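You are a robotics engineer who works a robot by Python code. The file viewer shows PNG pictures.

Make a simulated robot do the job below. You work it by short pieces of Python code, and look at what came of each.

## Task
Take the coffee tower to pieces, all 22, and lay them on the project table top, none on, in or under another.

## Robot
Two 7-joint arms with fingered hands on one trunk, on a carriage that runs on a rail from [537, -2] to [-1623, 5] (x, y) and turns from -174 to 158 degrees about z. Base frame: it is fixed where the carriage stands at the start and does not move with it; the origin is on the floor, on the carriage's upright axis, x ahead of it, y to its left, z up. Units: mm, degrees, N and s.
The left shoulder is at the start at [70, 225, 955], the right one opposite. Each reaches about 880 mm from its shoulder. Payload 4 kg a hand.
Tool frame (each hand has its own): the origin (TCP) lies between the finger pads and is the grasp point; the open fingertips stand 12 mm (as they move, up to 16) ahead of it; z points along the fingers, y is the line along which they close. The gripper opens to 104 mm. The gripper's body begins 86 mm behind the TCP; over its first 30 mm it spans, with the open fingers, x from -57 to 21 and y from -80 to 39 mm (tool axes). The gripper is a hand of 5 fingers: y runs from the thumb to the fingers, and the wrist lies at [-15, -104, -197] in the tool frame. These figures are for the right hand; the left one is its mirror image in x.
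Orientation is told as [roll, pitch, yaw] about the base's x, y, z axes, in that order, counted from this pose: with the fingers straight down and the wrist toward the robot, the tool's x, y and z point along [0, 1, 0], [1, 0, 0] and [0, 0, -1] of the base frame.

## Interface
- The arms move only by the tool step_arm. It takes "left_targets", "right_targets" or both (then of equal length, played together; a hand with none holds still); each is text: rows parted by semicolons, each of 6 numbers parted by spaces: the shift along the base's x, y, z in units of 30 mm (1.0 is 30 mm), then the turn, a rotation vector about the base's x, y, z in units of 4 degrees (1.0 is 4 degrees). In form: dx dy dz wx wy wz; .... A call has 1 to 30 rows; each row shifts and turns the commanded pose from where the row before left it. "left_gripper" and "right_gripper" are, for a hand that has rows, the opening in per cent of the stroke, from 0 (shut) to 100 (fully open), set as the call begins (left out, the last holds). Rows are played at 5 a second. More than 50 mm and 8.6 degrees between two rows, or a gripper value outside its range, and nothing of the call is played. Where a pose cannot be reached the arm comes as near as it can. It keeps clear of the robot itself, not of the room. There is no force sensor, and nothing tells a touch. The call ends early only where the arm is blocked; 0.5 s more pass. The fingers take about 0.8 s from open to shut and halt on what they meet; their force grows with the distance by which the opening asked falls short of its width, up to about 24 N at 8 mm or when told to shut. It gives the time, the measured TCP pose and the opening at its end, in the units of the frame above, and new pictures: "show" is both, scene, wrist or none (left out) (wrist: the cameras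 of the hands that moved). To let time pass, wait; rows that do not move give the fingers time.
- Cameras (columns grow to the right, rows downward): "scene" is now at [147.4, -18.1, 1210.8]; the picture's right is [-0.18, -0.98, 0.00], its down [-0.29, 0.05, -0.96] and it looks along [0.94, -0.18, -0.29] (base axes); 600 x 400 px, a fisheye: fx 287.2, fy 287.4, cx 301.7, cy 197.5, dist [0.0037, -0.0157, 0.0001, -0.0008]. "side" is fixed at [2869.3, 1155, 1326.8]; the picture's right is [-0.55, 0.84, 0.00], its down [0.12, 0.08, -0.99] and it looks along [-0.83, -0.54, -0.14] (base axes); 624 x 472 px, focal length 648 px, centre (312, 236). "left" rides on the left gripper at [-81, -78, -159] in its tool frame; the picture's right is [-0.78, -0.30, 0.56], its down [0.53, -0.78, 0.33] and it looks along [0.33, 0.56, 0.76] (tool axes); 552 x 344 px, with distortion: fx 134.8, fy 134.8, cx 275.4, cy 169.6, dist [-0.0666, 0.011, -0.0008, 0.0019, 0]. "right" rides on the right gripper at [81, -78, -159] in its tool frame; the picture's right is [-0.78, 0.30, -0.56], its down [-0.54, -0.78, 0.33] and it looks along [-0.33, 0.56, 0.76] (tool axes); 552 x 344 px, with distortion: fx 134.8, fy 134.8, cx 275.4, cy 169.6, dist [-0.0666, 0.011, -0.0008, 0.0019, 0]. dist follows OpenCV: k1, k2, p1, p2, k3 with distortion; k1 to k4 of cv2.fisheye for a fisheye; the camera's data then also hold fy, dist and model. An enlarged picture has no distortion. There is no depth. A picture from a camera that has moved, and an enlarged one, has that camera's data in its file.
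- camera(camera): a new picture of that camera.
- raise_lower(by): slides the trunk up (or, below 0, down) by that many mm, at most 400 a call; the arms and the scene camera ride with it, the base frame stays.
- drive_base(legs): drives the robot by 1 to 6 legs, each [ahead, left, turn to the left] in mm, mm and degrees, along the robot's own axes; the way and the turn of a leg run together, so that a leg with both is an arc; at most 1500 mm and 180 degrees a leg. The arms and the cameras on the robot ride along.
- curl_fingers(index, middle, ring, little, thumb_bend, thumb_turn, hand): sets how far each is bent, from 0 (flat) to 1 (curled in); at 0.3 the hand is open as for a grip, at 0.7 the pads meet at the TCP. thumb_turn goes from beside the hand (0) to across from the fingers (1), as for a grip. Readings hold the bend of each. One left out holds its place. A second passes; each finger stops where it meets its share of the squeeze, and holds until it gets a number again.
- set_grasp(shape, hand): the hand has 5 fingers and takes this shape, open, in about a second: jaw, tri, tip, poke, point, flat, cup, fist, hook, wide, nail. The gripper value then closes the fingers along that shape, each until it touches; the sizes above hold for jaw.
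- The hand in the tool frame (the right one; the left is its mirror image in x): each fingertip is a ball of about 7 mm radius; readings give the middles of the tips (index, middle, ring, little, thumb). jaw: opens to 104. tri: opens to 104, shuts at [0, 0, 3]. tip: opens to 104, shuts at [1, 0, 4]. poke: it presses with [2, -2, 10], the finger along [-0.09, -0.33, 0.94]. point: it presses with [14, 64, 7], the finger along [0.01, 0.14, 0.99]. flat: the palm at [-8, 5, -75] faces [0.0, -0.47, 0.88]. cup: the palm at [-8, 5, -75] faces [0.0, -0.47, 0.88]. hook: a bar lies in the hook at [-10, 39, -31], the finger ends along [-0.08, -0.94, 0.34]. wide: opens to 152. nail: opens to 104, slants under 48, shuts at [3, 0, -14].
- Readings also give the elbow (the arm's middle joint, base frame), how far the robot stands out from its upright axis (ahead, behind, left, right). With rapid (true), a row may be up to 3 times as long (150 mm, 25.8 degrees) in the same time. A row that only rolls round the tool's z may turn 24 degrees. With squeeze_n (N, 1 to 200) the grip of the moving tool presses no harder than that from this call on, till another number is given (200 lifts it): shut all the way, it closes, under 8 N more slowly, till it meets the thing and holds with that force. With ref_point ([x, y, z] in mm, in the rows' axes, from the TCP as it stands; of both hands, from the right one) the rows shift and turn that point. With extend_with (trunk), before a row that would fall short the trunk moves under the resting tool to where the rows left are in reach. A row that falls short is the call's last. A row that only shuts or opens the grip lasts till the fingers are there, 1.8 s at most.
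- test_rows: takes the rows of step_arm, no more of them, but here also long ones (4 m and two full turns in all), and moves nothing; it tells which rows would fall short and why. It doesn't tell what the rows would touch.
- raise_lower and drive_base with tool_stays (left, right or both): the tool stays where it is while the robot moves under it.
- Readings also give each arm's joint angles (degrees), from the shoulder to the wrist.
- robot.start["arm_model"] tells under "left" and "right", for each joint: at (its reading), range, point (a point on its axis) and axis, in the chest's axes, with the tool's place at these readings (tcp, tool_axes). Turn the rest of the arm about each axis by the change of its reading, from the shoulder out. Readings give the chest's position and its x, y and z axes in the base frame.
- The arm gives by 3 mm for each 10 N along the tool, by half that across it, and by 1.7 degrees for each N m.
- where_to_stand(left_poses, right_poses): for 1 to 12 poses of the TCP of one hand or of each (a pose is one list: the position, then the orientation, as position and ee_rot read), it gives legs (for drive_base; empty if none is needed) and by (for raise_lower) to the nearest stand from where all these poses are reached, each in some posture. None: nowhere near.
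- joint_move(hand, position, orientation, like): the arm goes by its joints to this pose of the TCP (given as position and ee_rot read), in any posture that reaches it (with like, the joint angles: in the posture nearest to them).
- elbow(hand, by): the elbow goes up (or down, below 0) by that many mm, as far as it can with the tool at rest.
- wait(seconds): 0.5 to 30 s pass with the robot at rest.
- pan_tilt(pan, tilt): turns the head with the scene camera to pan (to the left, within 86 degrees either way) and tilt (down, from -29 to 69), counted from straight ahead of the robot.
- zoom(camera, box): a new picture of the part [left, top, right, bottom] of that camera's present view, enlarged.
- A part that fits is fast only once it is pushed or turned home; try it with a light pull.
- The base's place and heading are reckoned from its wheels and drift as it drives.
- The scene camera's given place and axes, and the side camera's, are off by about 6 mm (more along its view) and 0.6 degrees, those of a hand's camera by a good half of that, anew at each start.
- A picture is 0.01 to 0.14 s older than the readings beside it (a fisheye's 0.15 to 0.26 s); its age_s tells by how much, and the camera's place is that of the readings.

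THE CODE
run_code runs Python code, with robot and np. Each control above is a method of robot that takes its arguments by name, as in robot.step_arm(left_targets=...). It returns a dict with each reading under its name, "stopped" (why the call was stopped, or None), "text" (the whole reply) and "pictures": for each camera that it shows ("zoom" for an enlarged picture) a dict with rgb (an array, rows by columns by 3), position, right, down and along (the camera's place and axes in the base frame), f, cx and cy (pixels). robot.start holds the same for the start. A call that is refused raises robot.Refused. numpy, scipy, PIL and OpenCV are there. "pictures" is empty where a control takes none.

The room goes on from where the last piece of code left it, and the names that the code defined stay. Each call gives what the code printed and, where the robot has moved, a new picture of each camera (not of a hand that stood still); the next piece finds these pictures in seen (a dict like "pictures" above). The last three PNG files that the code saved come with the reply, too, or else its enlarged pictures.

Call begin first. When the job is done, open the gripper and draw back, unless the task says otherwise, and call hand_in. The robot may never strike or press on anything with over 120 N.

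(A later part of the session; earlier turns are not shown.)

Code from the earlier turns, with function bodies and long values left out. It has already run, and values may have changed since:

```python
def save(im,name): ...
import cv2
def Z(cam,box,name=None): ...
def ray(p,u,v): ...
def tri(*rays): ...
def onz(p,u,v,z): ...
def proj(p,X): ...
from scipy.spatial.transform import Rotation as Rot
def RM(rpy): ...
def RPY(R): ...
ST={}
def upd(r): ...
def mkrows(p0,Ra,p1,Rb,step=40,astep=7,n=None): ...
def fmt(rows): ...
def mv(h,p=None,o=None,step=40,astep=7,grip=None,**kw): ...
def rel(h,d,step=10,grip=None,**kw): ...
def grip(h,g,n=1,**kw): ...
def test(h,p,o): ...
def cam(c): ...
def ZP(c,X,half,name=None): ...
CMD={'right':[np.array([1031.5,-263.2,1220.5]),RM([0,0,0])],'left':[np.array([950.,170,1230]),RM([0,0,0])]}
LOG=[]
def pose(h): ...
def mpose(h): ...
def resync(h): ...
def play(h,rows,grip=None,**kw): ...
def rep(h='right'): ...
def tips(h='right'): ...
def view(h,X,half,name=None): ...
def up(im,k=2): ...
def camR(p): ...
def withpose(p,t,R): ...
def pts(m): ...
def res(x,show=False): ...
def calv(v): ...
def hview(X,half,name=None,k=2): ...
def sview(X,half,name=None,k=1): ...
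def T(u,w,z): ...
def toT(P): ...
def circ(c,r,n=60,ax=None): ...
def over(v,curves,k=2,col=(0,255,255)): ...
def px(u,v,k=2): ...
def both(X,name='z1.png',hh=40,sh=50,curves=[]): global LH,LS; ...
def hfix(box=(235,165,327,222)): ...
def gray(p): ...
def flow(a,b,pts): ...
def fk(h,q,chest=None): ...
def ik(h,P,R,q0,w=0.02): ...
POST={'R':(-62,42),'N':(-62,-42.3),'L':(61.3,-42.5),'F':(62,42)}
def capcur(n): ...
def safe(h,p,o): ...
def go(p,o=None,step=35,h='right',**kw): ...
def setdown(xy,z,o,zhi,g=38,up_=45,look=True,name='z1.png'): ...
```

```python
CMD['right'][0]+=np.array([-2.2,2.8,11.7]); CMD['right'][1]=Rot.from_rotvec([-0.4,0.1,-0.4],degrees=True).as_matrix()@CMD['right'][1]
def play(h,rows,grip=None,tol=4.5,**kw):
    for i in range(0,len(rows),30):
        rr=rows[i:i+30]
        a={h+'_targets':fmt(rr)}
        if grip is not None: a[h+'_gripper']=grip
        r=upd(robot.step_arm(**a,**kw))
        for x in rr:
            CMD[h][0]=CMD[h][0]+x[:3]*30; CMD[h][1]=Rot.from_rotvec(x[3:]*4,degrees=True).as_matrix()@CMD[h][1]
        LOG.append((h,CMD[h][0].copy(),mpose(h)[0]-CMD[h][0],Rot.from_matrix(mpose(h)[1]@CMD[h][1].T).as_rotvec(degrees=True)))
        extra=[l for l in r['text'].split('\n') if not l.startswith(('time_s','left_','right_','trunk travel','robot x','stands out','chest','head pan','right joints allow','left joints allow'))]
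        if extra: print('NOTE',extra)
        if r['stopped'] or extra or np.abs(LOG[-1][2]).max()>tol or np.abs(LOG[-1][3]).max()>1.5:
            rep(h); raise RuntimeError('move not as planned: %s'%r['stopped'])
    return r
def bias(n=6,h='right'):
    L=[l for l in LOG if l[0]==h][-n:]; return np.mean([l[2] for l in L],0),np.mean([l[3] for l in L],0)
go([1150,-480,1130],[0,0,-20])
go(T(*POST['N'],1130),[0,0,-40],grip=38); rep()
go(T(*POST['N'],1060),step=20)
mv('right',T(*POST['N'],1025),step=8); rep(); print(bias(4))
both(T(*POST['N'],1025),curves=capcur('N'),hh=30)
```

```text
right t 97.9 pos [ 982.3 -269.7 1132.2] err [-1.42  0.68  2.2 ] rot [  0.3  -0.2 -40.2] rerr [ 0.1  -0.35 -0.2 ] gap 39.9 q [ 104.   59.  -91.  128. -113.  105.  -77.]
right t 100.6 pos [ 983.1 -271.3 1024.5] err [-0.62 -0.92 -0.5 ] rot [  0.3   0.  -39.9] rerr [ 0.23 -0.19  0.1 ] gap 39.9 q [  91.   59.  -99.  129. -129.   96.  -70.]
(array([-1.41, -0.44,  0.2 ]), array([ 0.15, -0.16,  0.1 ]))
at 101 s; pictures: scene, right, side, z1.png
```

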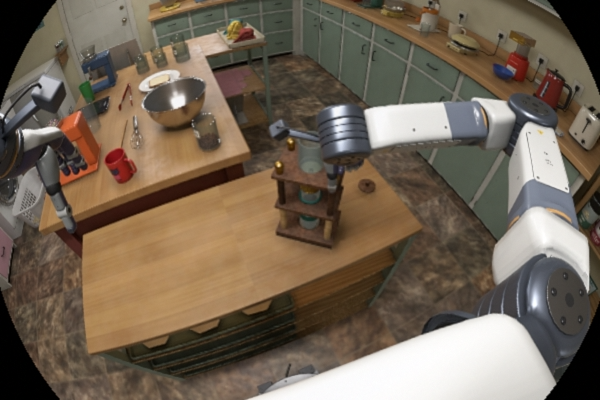

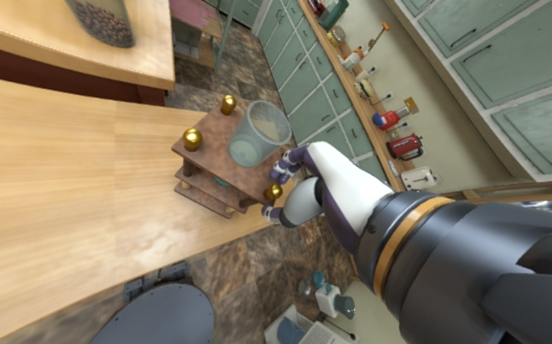

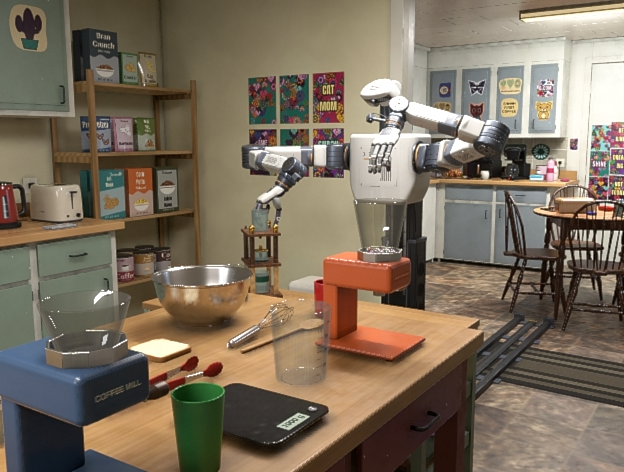

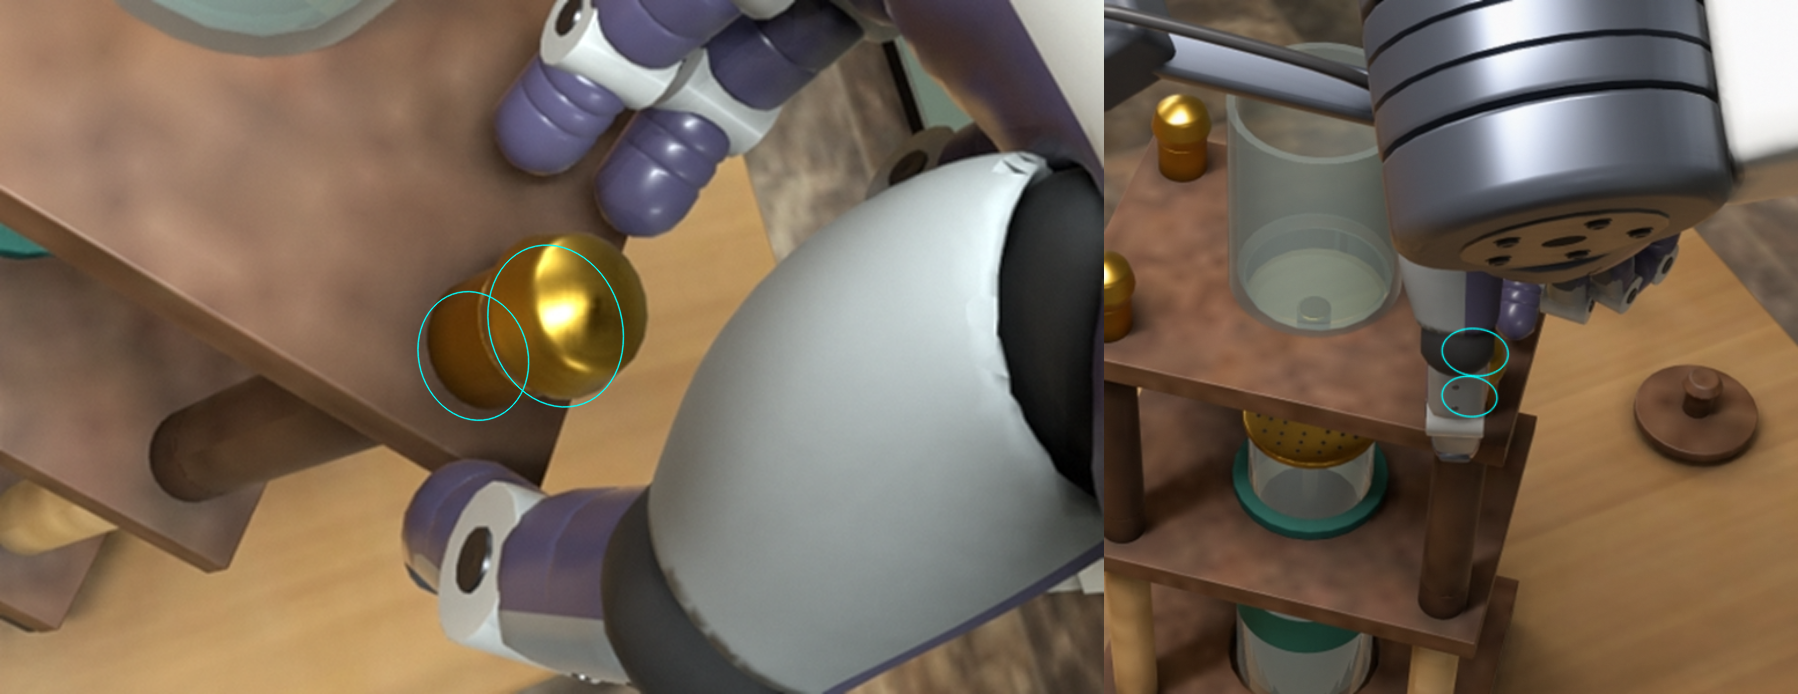

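```python
def testpath(way,h='right'):
    p0,Ra=pose(h); rows=[]
    for p,o in way:
        Rb=Ra if o is None else (o if np.shape(o)==(3,3) else RM(o))
        rows+=mkrows(p0,Ra,p,Rb,step=100,astep=25); p0,Ra=np.array(p,float),Rb
    return robot.test_rows(**{h+'_targets':fmt(rows)})['text'].split('\n')[0]
def setdown(xy,z,o,zhi,g=36,up_=45,look=True,name='z1.png',release=True):
    p,_=pose('right'); x,y=xy
    t=testpath([([p[0],p[1],max(zhi,p[2])],None),([x,y,zhi],o),([x,y,z-12],None)])
    if not t.startswith('every'): raise RuntimeError(t)
    if p[2]<zhi-1: mv('right',[p[0],p[1],zhi],step=25)
    mv('right',[x,y,zhi],o,step=35); mv('right',[x,y,z+25],step=35); mv('right',[x,y,z+4],step=7); e0=mpose('right')[0][2]-CMD['right'][0][2]
    if not release: rep(); return
    mv('right',[x,y,z],step=1.5); print('z held back by',round(mpose('right')[0][2]-CMD['right'][0][2]-e0,1)); rep()
    grip('right',g,2,squeeze_n=10); rel('right',[0,0,up_],step=10)
    if look: both([x,y,z],name=name)
def take(lift=30,sq=10,lo=8,hi=16):
    grip('right',0,2,squeeze_n=sq); rel('right',[0,0,6],step=2); rel('right',[0,0,lift-6],step=4); rep(); tips()
    if not lo<ST['right_finger_gap']<hi: raise RuntimeError('gap')
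rel('right',[0.6,-0.8,0])
take()
Z('side',[235,195,295,245],'z2.png')
setdown([1040,-515],777.8,[0,0,-25],1100)
```

```text
right t 105.7 pos [ 983.4 -271.9 1056.5] err [-0.92 -0.72  1.5 ] rot [  0.3   0.  -39.9] rerr [ 0.23 -0.19  0.1 ] gap 10.7 q [  94.   59.  -96.  129. -125.   99.  -72.]
   tri 10.7 [[8.6, 9.8, 4.3], [-9.3, 8.4, 2.9], [-25.3, -3.4, -65.5], [-37.1, -5.0, -71.8], [-0.1, -16.7, 2.3]] [0.68, 0.7, 1.0, 1.0, 0.63, 1.0]
z held back by -1.6
right t 113.5 pos [1040.6 -513.4  776.6] err [ 0.6  1.6 -1.2] rot [  0.1  -0.3 -24.9] rerr [-0.04 -0.31  0.1 ] gap 11.6 q [  63.   68. -105.   81. -148.   31.  -96.]
at 117 s; pictures: scene, right, side, z2.png, z1.png
```

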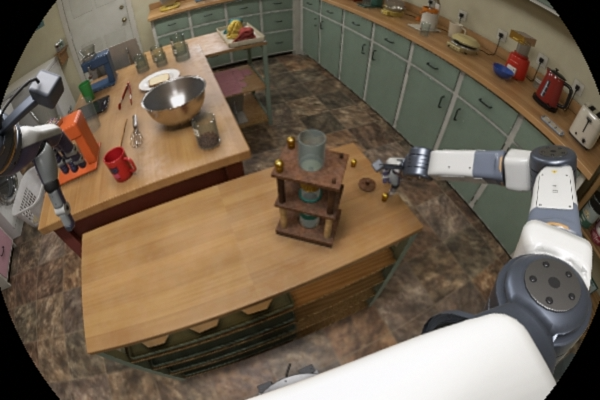

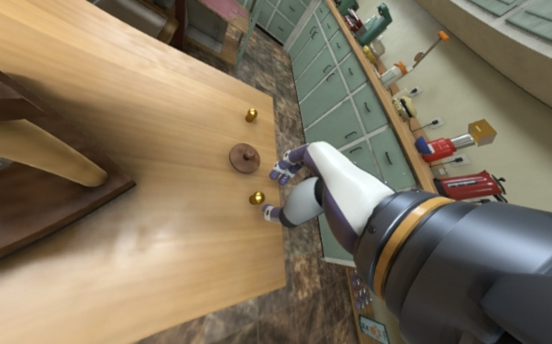

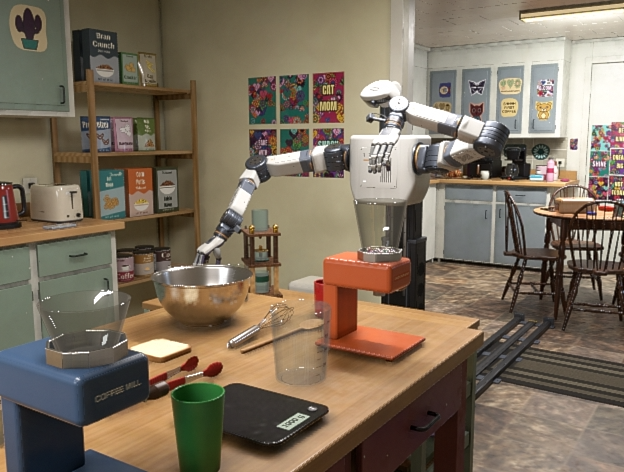

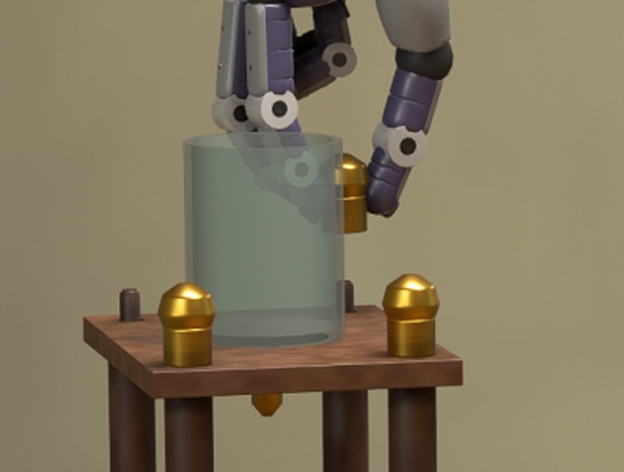

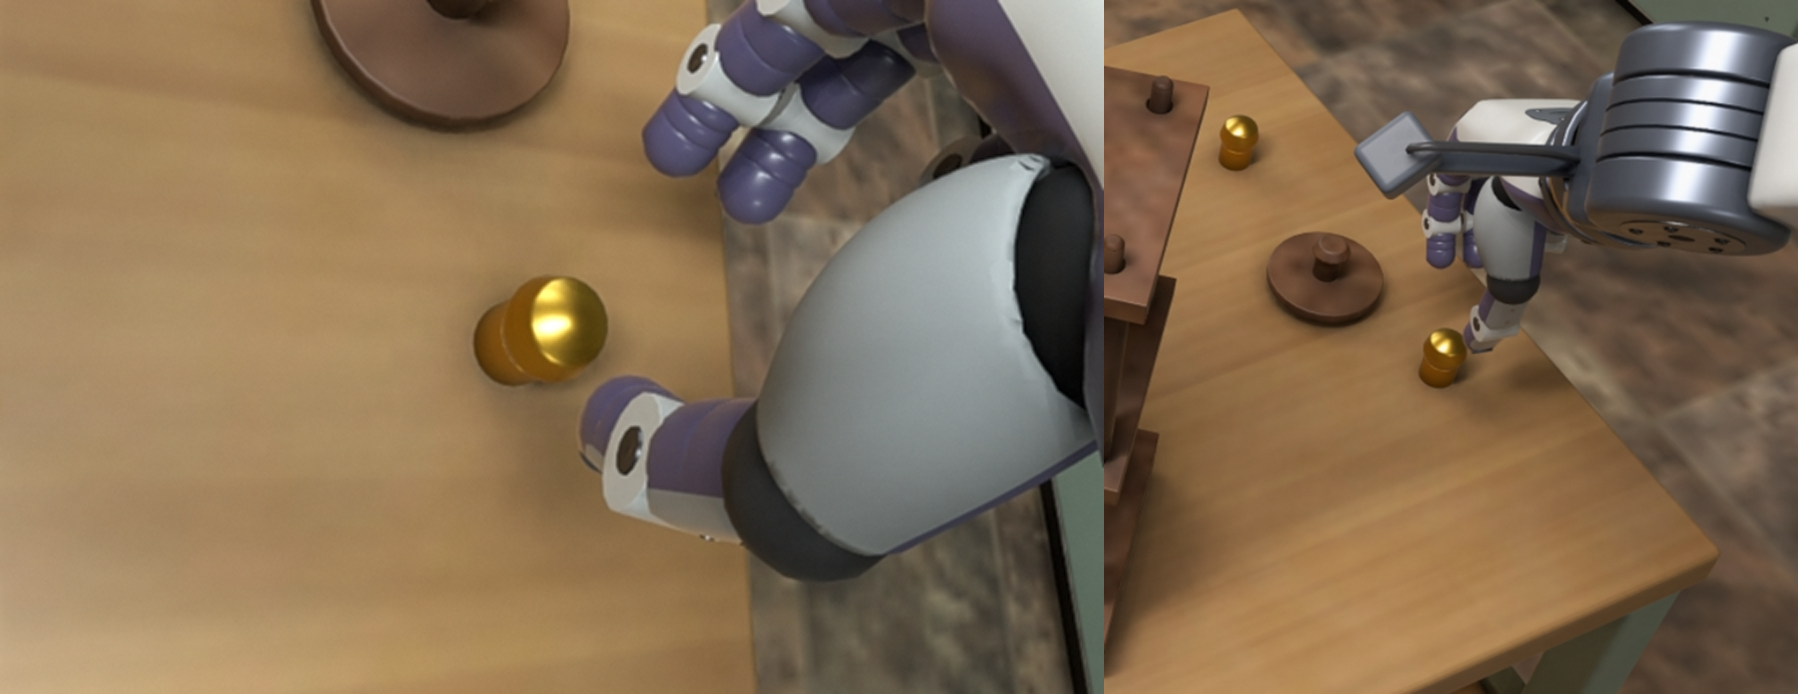

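```python
go([1040,-500,1130])
for yaw in (-30,-20,-10):
    o=[58,0,yaw]; zt=RM(o)[:,2]; G=T(0,0,1055)-3*zt
    print(yaw,testpath([(G-90*zt+[0,0,20],o),(G-90*zt,None),(G,None),(G+[0,0,110],None),([1100,0,1160],[30,0,0]),([1130,70,900],[-32,0,10]),([1130,70,780],None)]))
o=[58,0,-20]; zt=RM(o)[:,2]; G=T(0,0,1055)-3*zt
go(G-90*zt+[0,0,20],o,grip=92); rep()
go(G-60*zt,step=15); rep()
JC=[circ(T(0,0,1083),29),circ(T(0,0,1008.5),29),[T(0,0,1055)]]
both(T(0,0,1055),curves=JC,hh=50,sh=60)
```

```text
-30 right hand would fall short: row 15 (row 15: the arm would meet the robot's body; short by 10.0 mm and 0.0 degrees; the last pose is in reach with the trunk moved by -100.0 mm; with extend_with the robot looks for a place from which the rows are in reach)
-20 right hand would fall short: row 15 (row 15: the arm would meet the robot's body; short by 10.0 mm and 0.0 degrees; the last pose is in reach with the trunk moved by -100.0 mm; with extend_with the robot looks for a place from which the rows are in reach)
-10 right hand would fall short: row 15 (row 15: the arm would meet the robot's body; short by 10.0 mm and 0.0 degrees; the last pose is in reach with the trunk moved by -100.0 mm; with extend_with the robot looks for a place from which the rows are in reach)
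right t 121.2 pos [1031.  -325.8 1123.7] err [ 1.61 -0.17 -0.58] rot [ 58.2  -0.5 -20. ] rerr [ 0.02 -0.54  0.  ] gap 96.0 q [  80.   93.  -89.  117.  -81.   17. -124.]
right t 122.5 pos [1037.9 -301.7 1088. ] err [-0.19  0.02 -0.38] rot [ 58.2  -0.5 -20. ] rerr [ 0.02 -0.54  0.  ] gap 96.0 q [  76.   89.  -91.  118. -102.   12. -106.]
at 122 s; pictures: scene, right, side, z1.png
```

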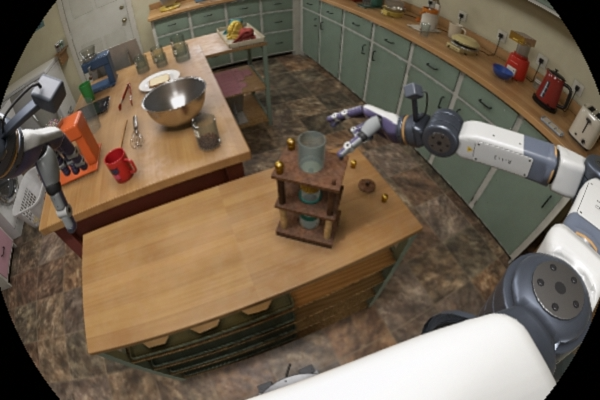

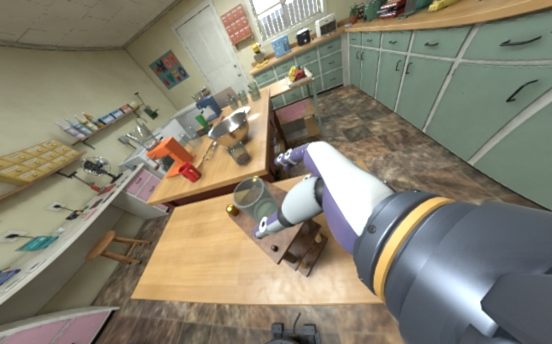

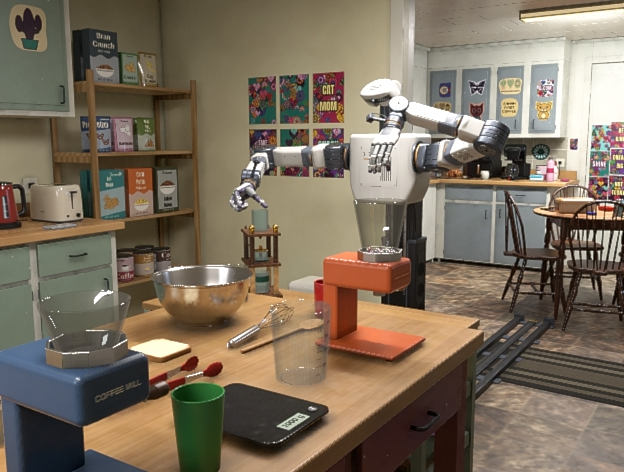

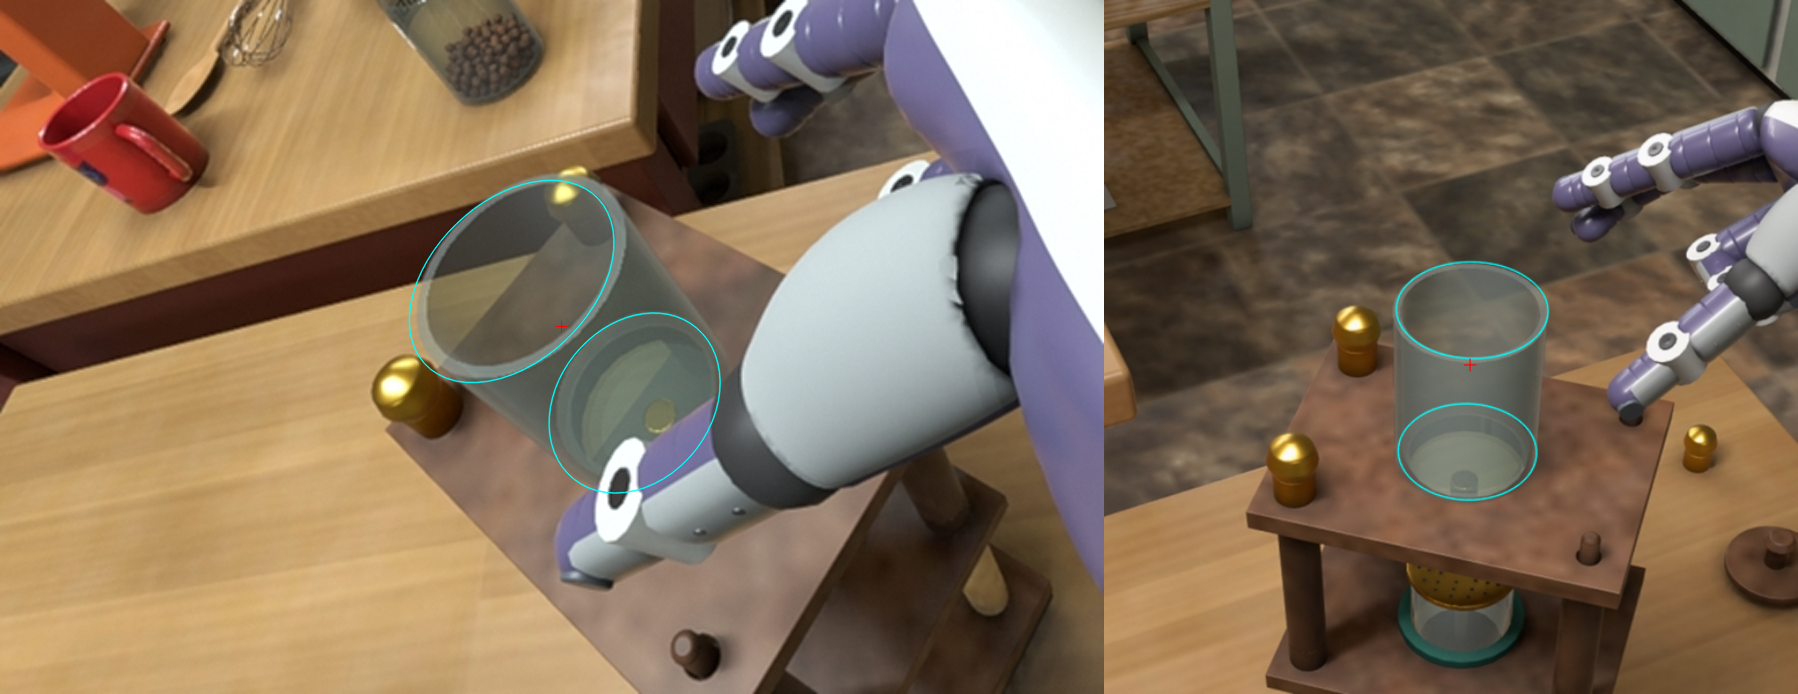

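```python
go([930,400,1230],[0,0,0],h='left'); rep('left')
mv('right',G+[0.5,-0.5,0],step=10); rep()
grip('right',0,2,squeeze_n=16); rep(); tips()
rel('right',[0,0,8],step=2); rep(); tips()
rel('right',[0,0,52],step=5); rep(); tips()
both(T(0,0,1095),hh=50,sh=60)
Z('side',[228,175,298,245],'z2.png')
```

```text
left t 124.4 pos [ 929.1  399.6 1231.8] err [-0.9 -0.4  1.8] rot [-0.2 -0.1 -0.2] rerr [-0.2 -0.1 -0.2] gap 103.8 q [101.  91. -67. 122.  89. -87.  31.]
right t 126.1 pos [1056.  -254.8 1056.5] err [ 0.01 -0.39 -0.09] rot [ 58.2  -0.5 -20. ] rerr [ 0.02 -0.54  0.  ] gap 96.0 q [  66.   81.  -84.  118. -142.   14.  -67.]
right t 128.5 pos [1055.9 -254.9 1056.4] err [-0.09 -0.49 -0.19] rot [ 58.2  -0.5 -20. ] rerr [ 0.02 -0.54  0.  ] gap 51.9 q [  66.   81.  -84.  118. -142.   14.  -67.]
   tri 51.9 [[8.6, 33.5, 4.6], [-7.9, 33.8, 4.0], [-24.7, -7.1, -60.7], [-35.6, -7.7, -67.0], [0.3, -34.6, 3.0]] [0.5, 0.5, 0.98, 0.99, 0.5, 1.0]
right t 129.7 pos [1056.5 -254.4 1064.1] err [ 0.51  0.01 -0.49] rot [ 58.1  -0.4 -20. ] rerr [-0.04 -0.41  0.  ] gap 51.5 q [  72.   81.  -90.  118. -140.   14.  -68.]
   tri 51.5 [[9.4, 33.1, 4.2], [-7.9, 33.8, 4.0], [-25.2, -3.9, -65.3], [-37.0, -5.7, -69.5], [-1.3, -35.4, 3.0]] [0.5, 0.51, 1.0, 1.0, 0.5, 1.0]
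right t 132.3 pos [1055.9 -255.2 1114.7] err [-0.09 -0.79 -1.89] rot [ 58.1  -0.3 -20. ] rerr [-0.01 -0.32  0.  ] gap 51.5 q [  80.   83.  -90.  120. -122.   20.  -82.]
   tri 51.5 [[9.4, 33.1, 4.2], [-8.8, 31.3, 3.4], [-25.2, -3.9, -65.3], [-36.0, -4.9, -69.6], [0.0, -34.8, 3.7]] [0.5, 0.51, 1.0, 1.0, 0.5, 1.0]
at 132 s; pictures: scene, right, left, side, z1.png, z2.png
```

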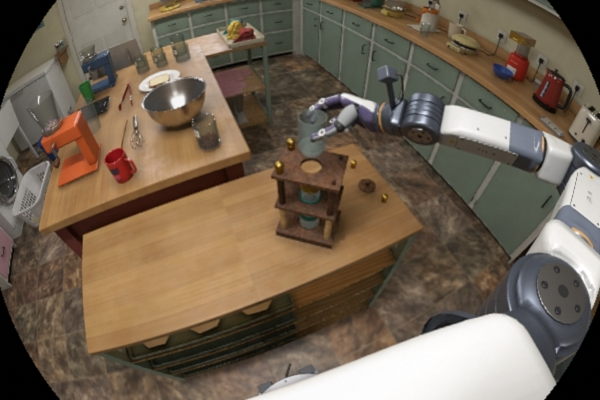

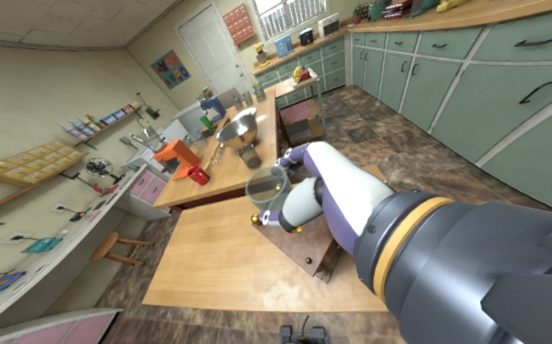

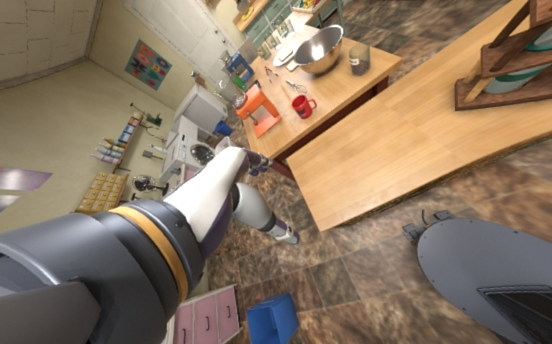

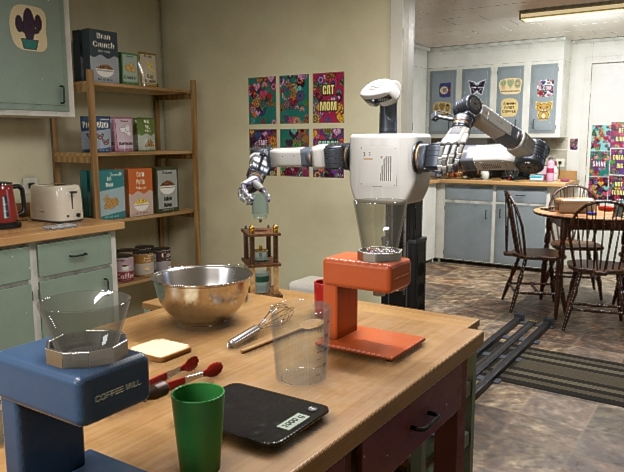

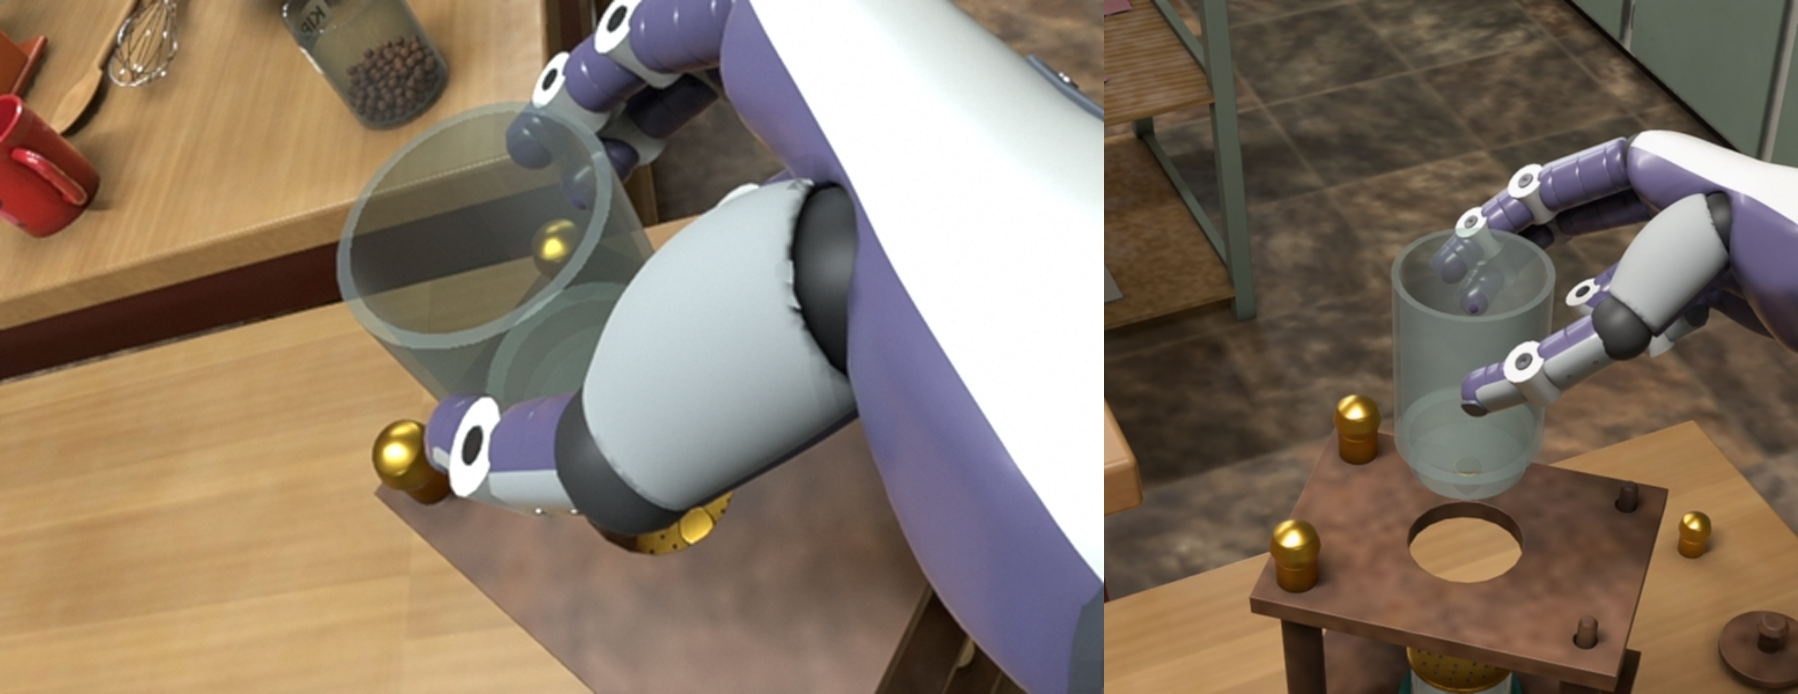

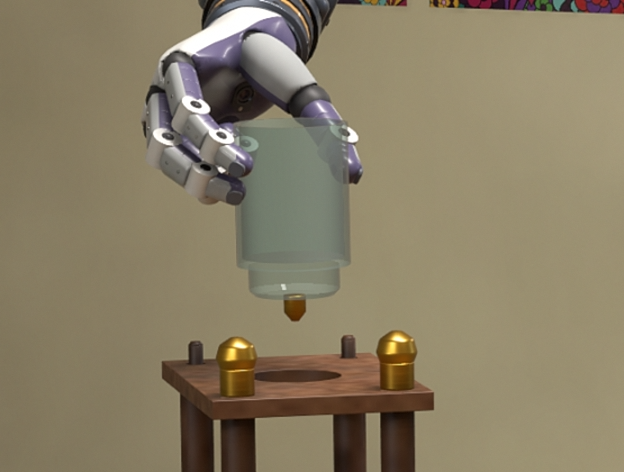

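```python
p,_=pose('right')
for xy,yaw in [((1130,30),20),((1130,30),35),((1150,20),30),((1100,80),30),((1180,0),30),((1180,60),30),((1000,100),30)]:
    x,y=xy
    print(xy,yaw,testpath([(p+[0,0,50],None),([1080,-60,1160],[30,0,0]),([x,y,1100],[-32,0,yaw]),([x,y,780],None)])[:150])
    q,e=ik('right',np.array([x,y,793]),RM([-32,0,yaw]),np.array([75,15,-110,80,-140,70,-110.])); print('    ',q.round(),e.round(1),fk('right',q)[2][[3,5]].round().tolist())
```

```text
(1130, 30) 20 every row is in reach
     [  70.   -6. -116.   57. -148.   66. -116.] 0.0 [[886.0, -170.0, 1132.0], [1000.0, 81.0, 968.0]]
(1130, 30) 35 every row is in reach
     [  72.   -1. -118.   66. -154.   57. -120.] 0.0 [[894.0, -206.0, 1142.0], [992.0, 45.0, 968.0]]
(1150, 20) 30 every row is in reach
     [  71.   -2. -118.   60. -151.   57. -121.] 0.0 [[892.0, -195.0, 1139.0], [1014.0, 47.0, 968.0]]
(1100, 80) 30 every row is in reach
     [  70.   -9. -118.   61. -151.   65. -117.] 0.0 [[883.0, -156.0, 1132.0], [964.0, 107.0, 968.0]]
(1180, 0) 30 every row is in reach
     [  71.   -2. -117.   54. -149.   52. -125.] 0.0 [[892.0, -198.0, 1138.0], [1044.0, 27.0, 968.0]]
(1180, 60) 30 every row is in reach
     [  68.  -12. -116.   40. -146.   51. -130.] 0.0 [[875.0, -135.0, 1126.0], [1044.0, 87.0, 968.0]]
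(1000, 100) 30 every row is in reach
     [  69.  -10. -119.   77. -154.   79. -107.] 0.0 [[879.0, -152.0, 1125.0], [864.0, 127.0, 968.0]]
at 132 s; pictures: scene, side
```

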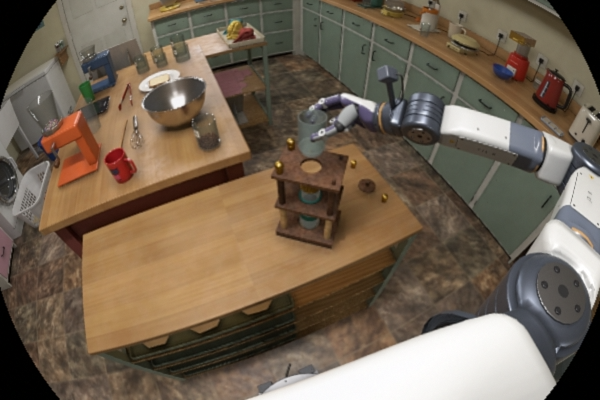

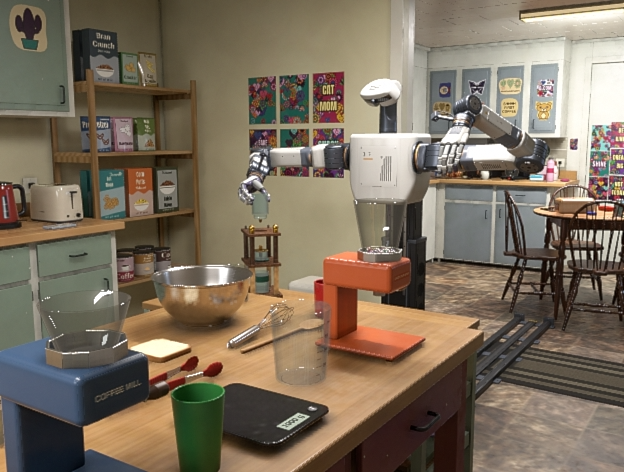

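```python
p,_=pose('right')
go(p+[0,0,50],step=20); go([1080,-60,1160],[30,0,0],step=25); go([1160,50,1100],[-32,0,30],step=25); rep(); print(ST['right_elbow'])
go([1160,50,900],step=30); rep(); print(ST['right_elbow'])
go([1160,50,812],step=15); rep(); tips()
P,R=pose('right'); AX=Rot.from_euler('z',30,degrees=True).apply([0,1,0]); JCn=P+3*R[:,2]
both(JCn,hh=50,sh=45,curves=[circ(JCn+28*AX,29,ax=AX),circ(JCn-46.5*AX,29,ax=AX),[JCn-74.5*AX]])
```

```text
right t 137.9 pos [1159.6   51.  1099.6] err [-0.4  1.  -0.4] rot [-31.7   0.   30.4] rerr [0.26 0.15 0.4 ] gap 50.8 q [ 105.    1. -108.   77. -120.   71. -136.]
[905.1, -215.1, 1341.5]
right t 140.0 pos [1160.2   50.7  900.1] err [0.2 0.7 0.1] rot [-31.8  -0.2  30.2] rerr [ 0.27 -0.07  0.2 ] gap 50.8 q [  80.   -2. -110.   67. -144.   65. -129.]
[906.1, -195.9, 1190.8]
right t 141.6 pos [1160.1   50.9  811.5] err [ 0.1  0.9 -0.5] rot [-31.9  -0.1  30.3] rerr [ 0.14 -0.04  0.3 ] gap 50.8 q [  65.   -5. -103.   53. -158.   59. -132.]
   tri 50.8 [[9.4, 33.1, 4.2], [-9.2, 32.9, 3.9], [-25.2, -3.9, -65.3], [-36.0, -4.9, -69.6], [0.2, -35.1, 2.1]] [0.5, 0.51, 1.0, 1.0, 0.5, 1.0]
at 142 s; pictures: scene, right, side, z1.png
```

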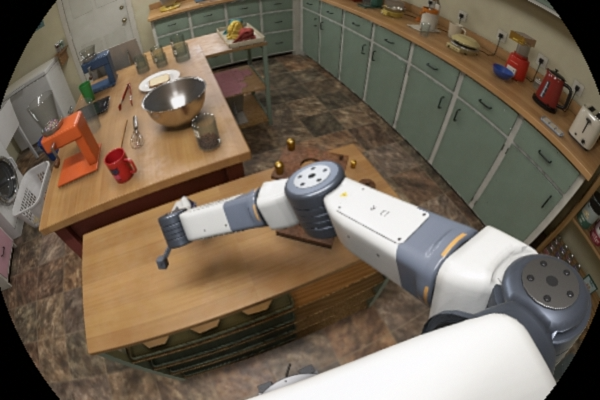

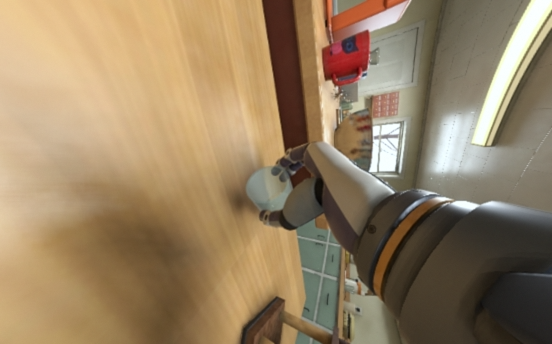

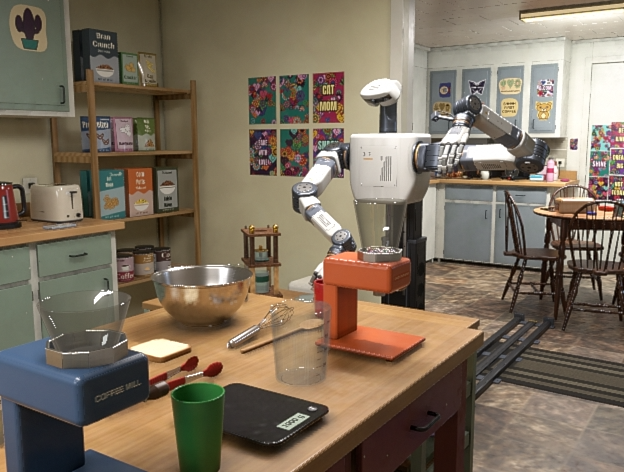

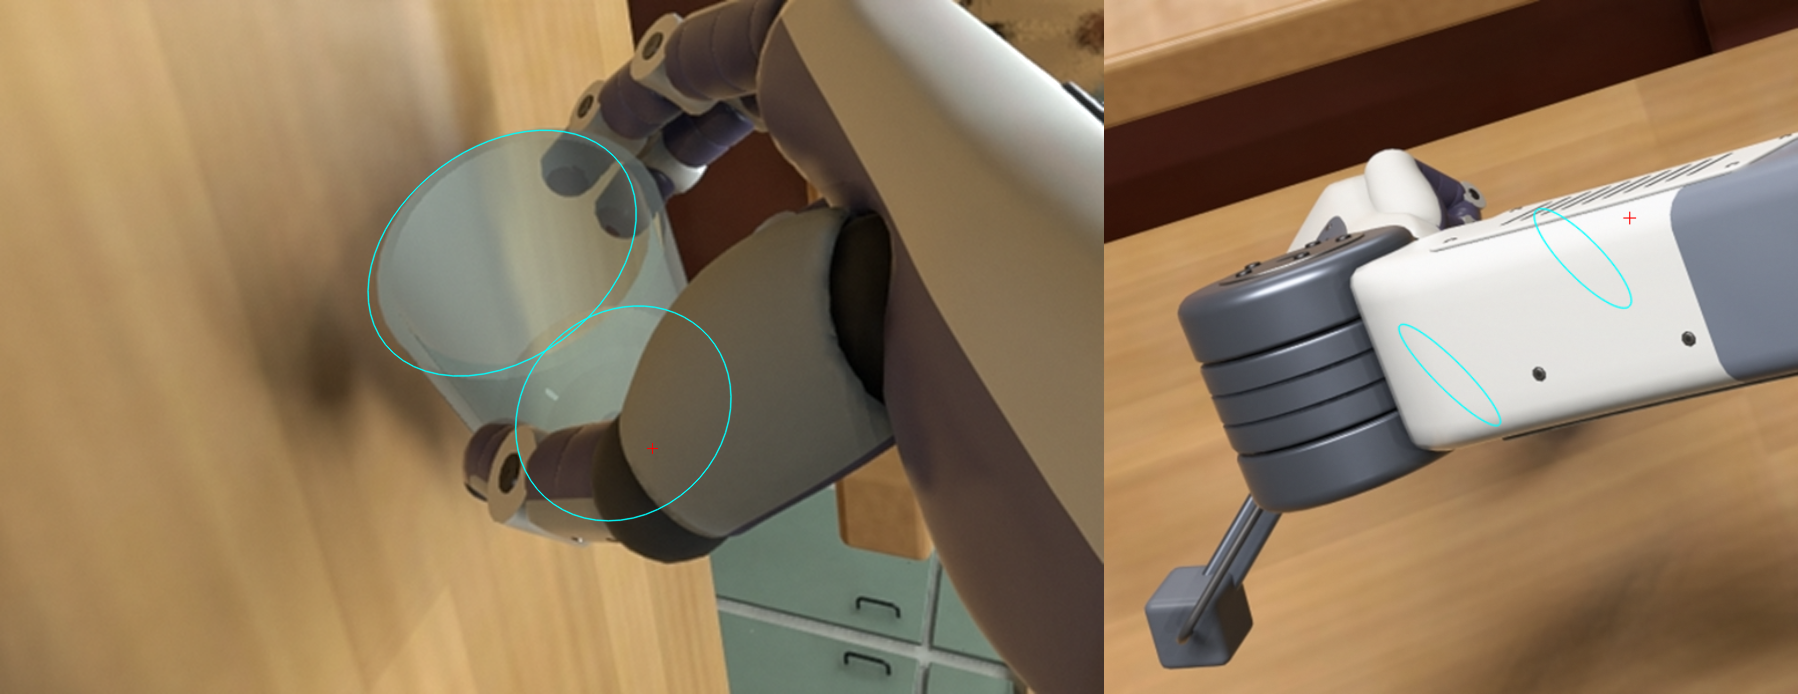

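```python
print(testpath([([1160,50,788],None)]))
def lview(X,half,name=None,k=2):
    v=ZP('left',X,half)
    if name: save(up(v['rgb'],k),name)
    return v
go([1160,50,799],step=5)
for i in range(5):
    rel('right',[0,0,-1.5]); print(CMD['right'][0][2].round(1),ST['right_position'],ST['right_ee_rot'],ST['right_finger_gap'],np.round(ST['right_joint angles']))
P,R=pose('right'); JCn=P+3*R[:,2]
cur=[circ(JCn+28*AX,29,ax=AX),circ(JCn-46.5*AX,29,ax=AX),[JCn-74.5*AX]]
v=hview(JCn,45); l=lview(JCn,30)
save(np.hstack([over(v,cur),cv2.resize(up(l['rgb']),(1104,694))]),'z1.png')
```

```text
every row is in reach
797.5 [1160.0, 49.9, 797.2] [-31.9, -0.2, 30.3] 50.8 [  64.   -6. -104.   51. -158.   58. -132.]
796.0 [1159.9, 50.2, 795.9] [-32.0, -0.2, 30.3] 51.1 [  64.   -6. -104.   50. -158.   58. -131.]
794.5 [1158.3, 50.0, 794.4] [-32.1, -0.3, 30.2] 51.1 [  64.   -6. -104.   50. -158.   57. -131.]
793.0 [1159.9, 49.4, 792.4] [-31.9, -0.2, 30.3] 51.1 [  63.   -6. -104.   50. -158.   57. -131.]
791.5 [1159.7, 49.3, 792.2] [-32.0, -0.2, 30.3] 51.1 [  63.   -6. -104.   50. -159.   57. -131.]
at 145 s; pictures: scene, right, side
```

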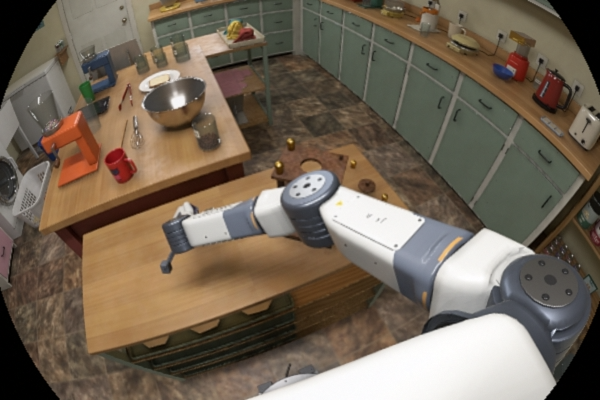

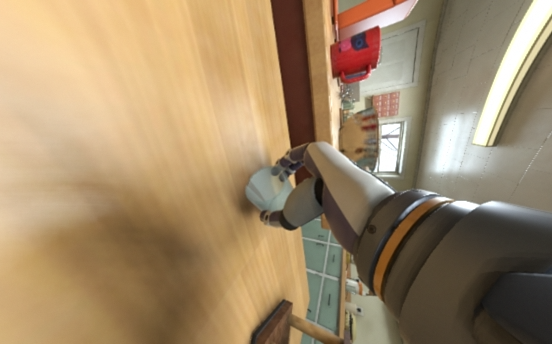

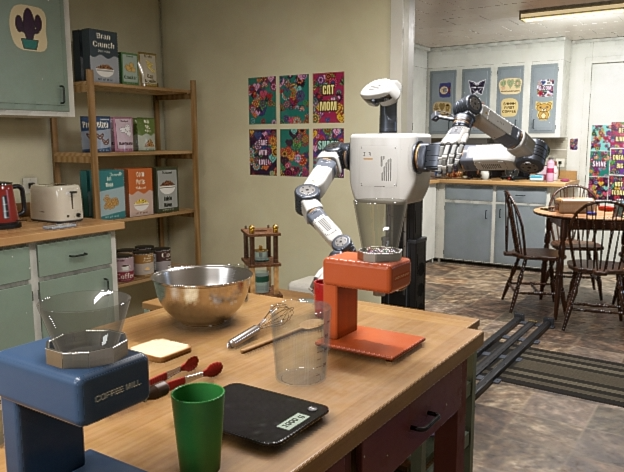

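View /workdir/runs/start0/z1.png

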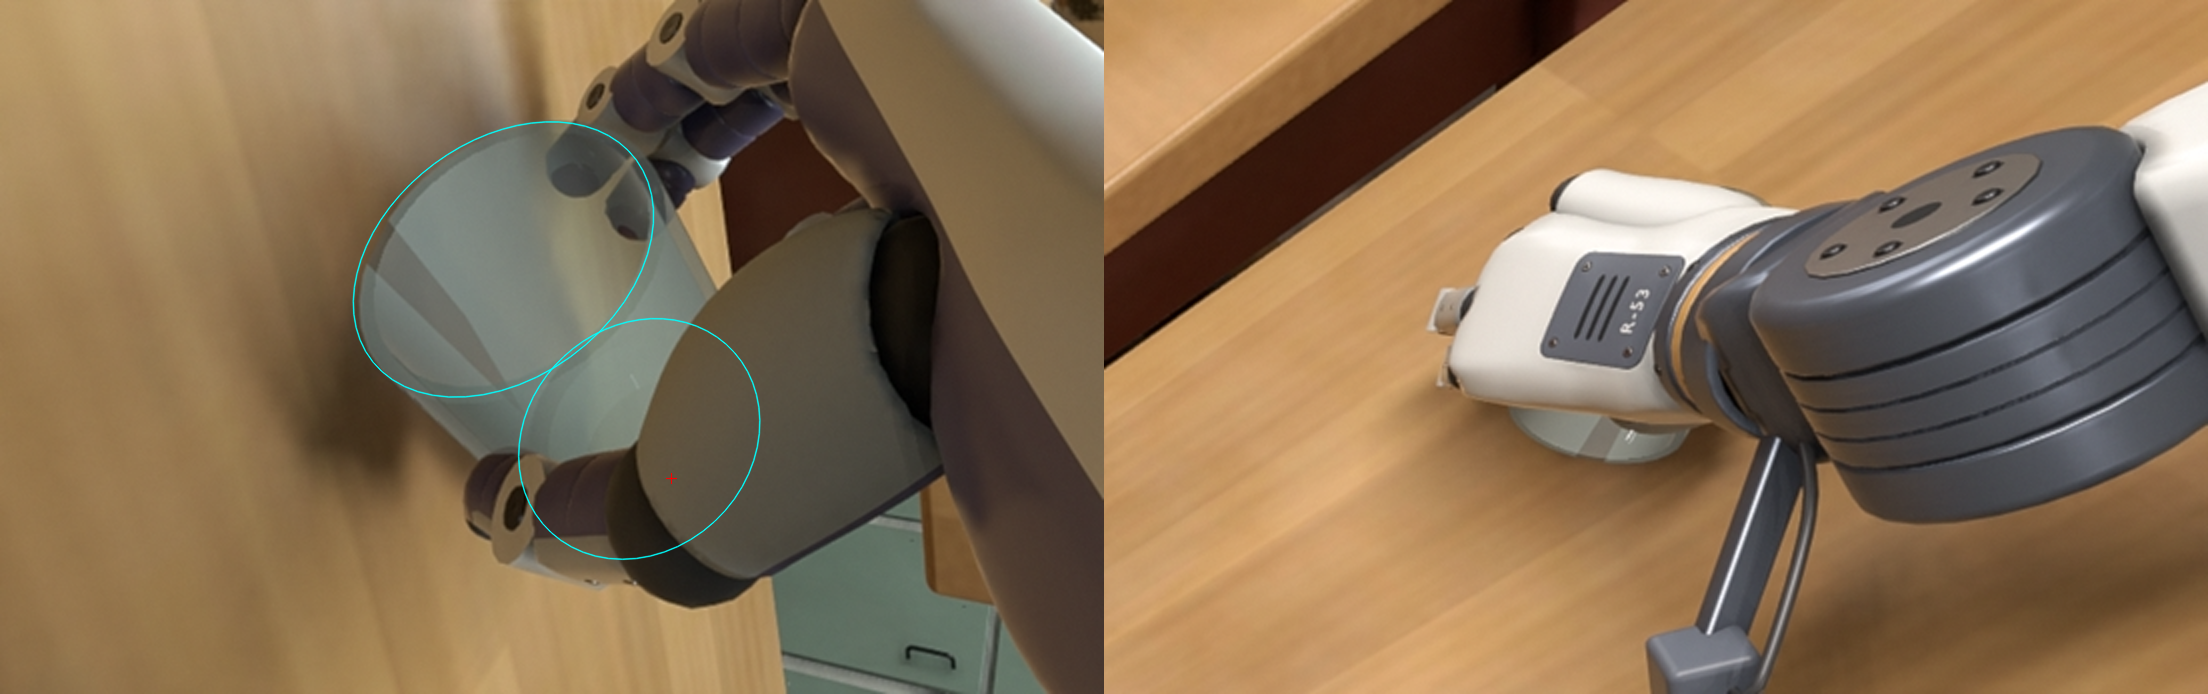

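```python
fr=[]
for g in (52,58,66,80):
    grip('right',g,2); fr.append(hfix((230,160,322,217))['rgb']); print(ST['right_finger_gap'])
upd(robot.wait(seconds=3)); fr.append(hfix((230,160,322,217))['rgb'])
upd(robot.wait(seconds=5)); fr.append(hfix((230,160,322,217))['rgb'])
save(np.vstack([np.hstack(fr[:3]),np.hstack(fr[3:])]),'z2.png')
```

```text
55.8
61.2
68.2
83.2
at 157 s; pictures: scene, right, side, z2.png
```

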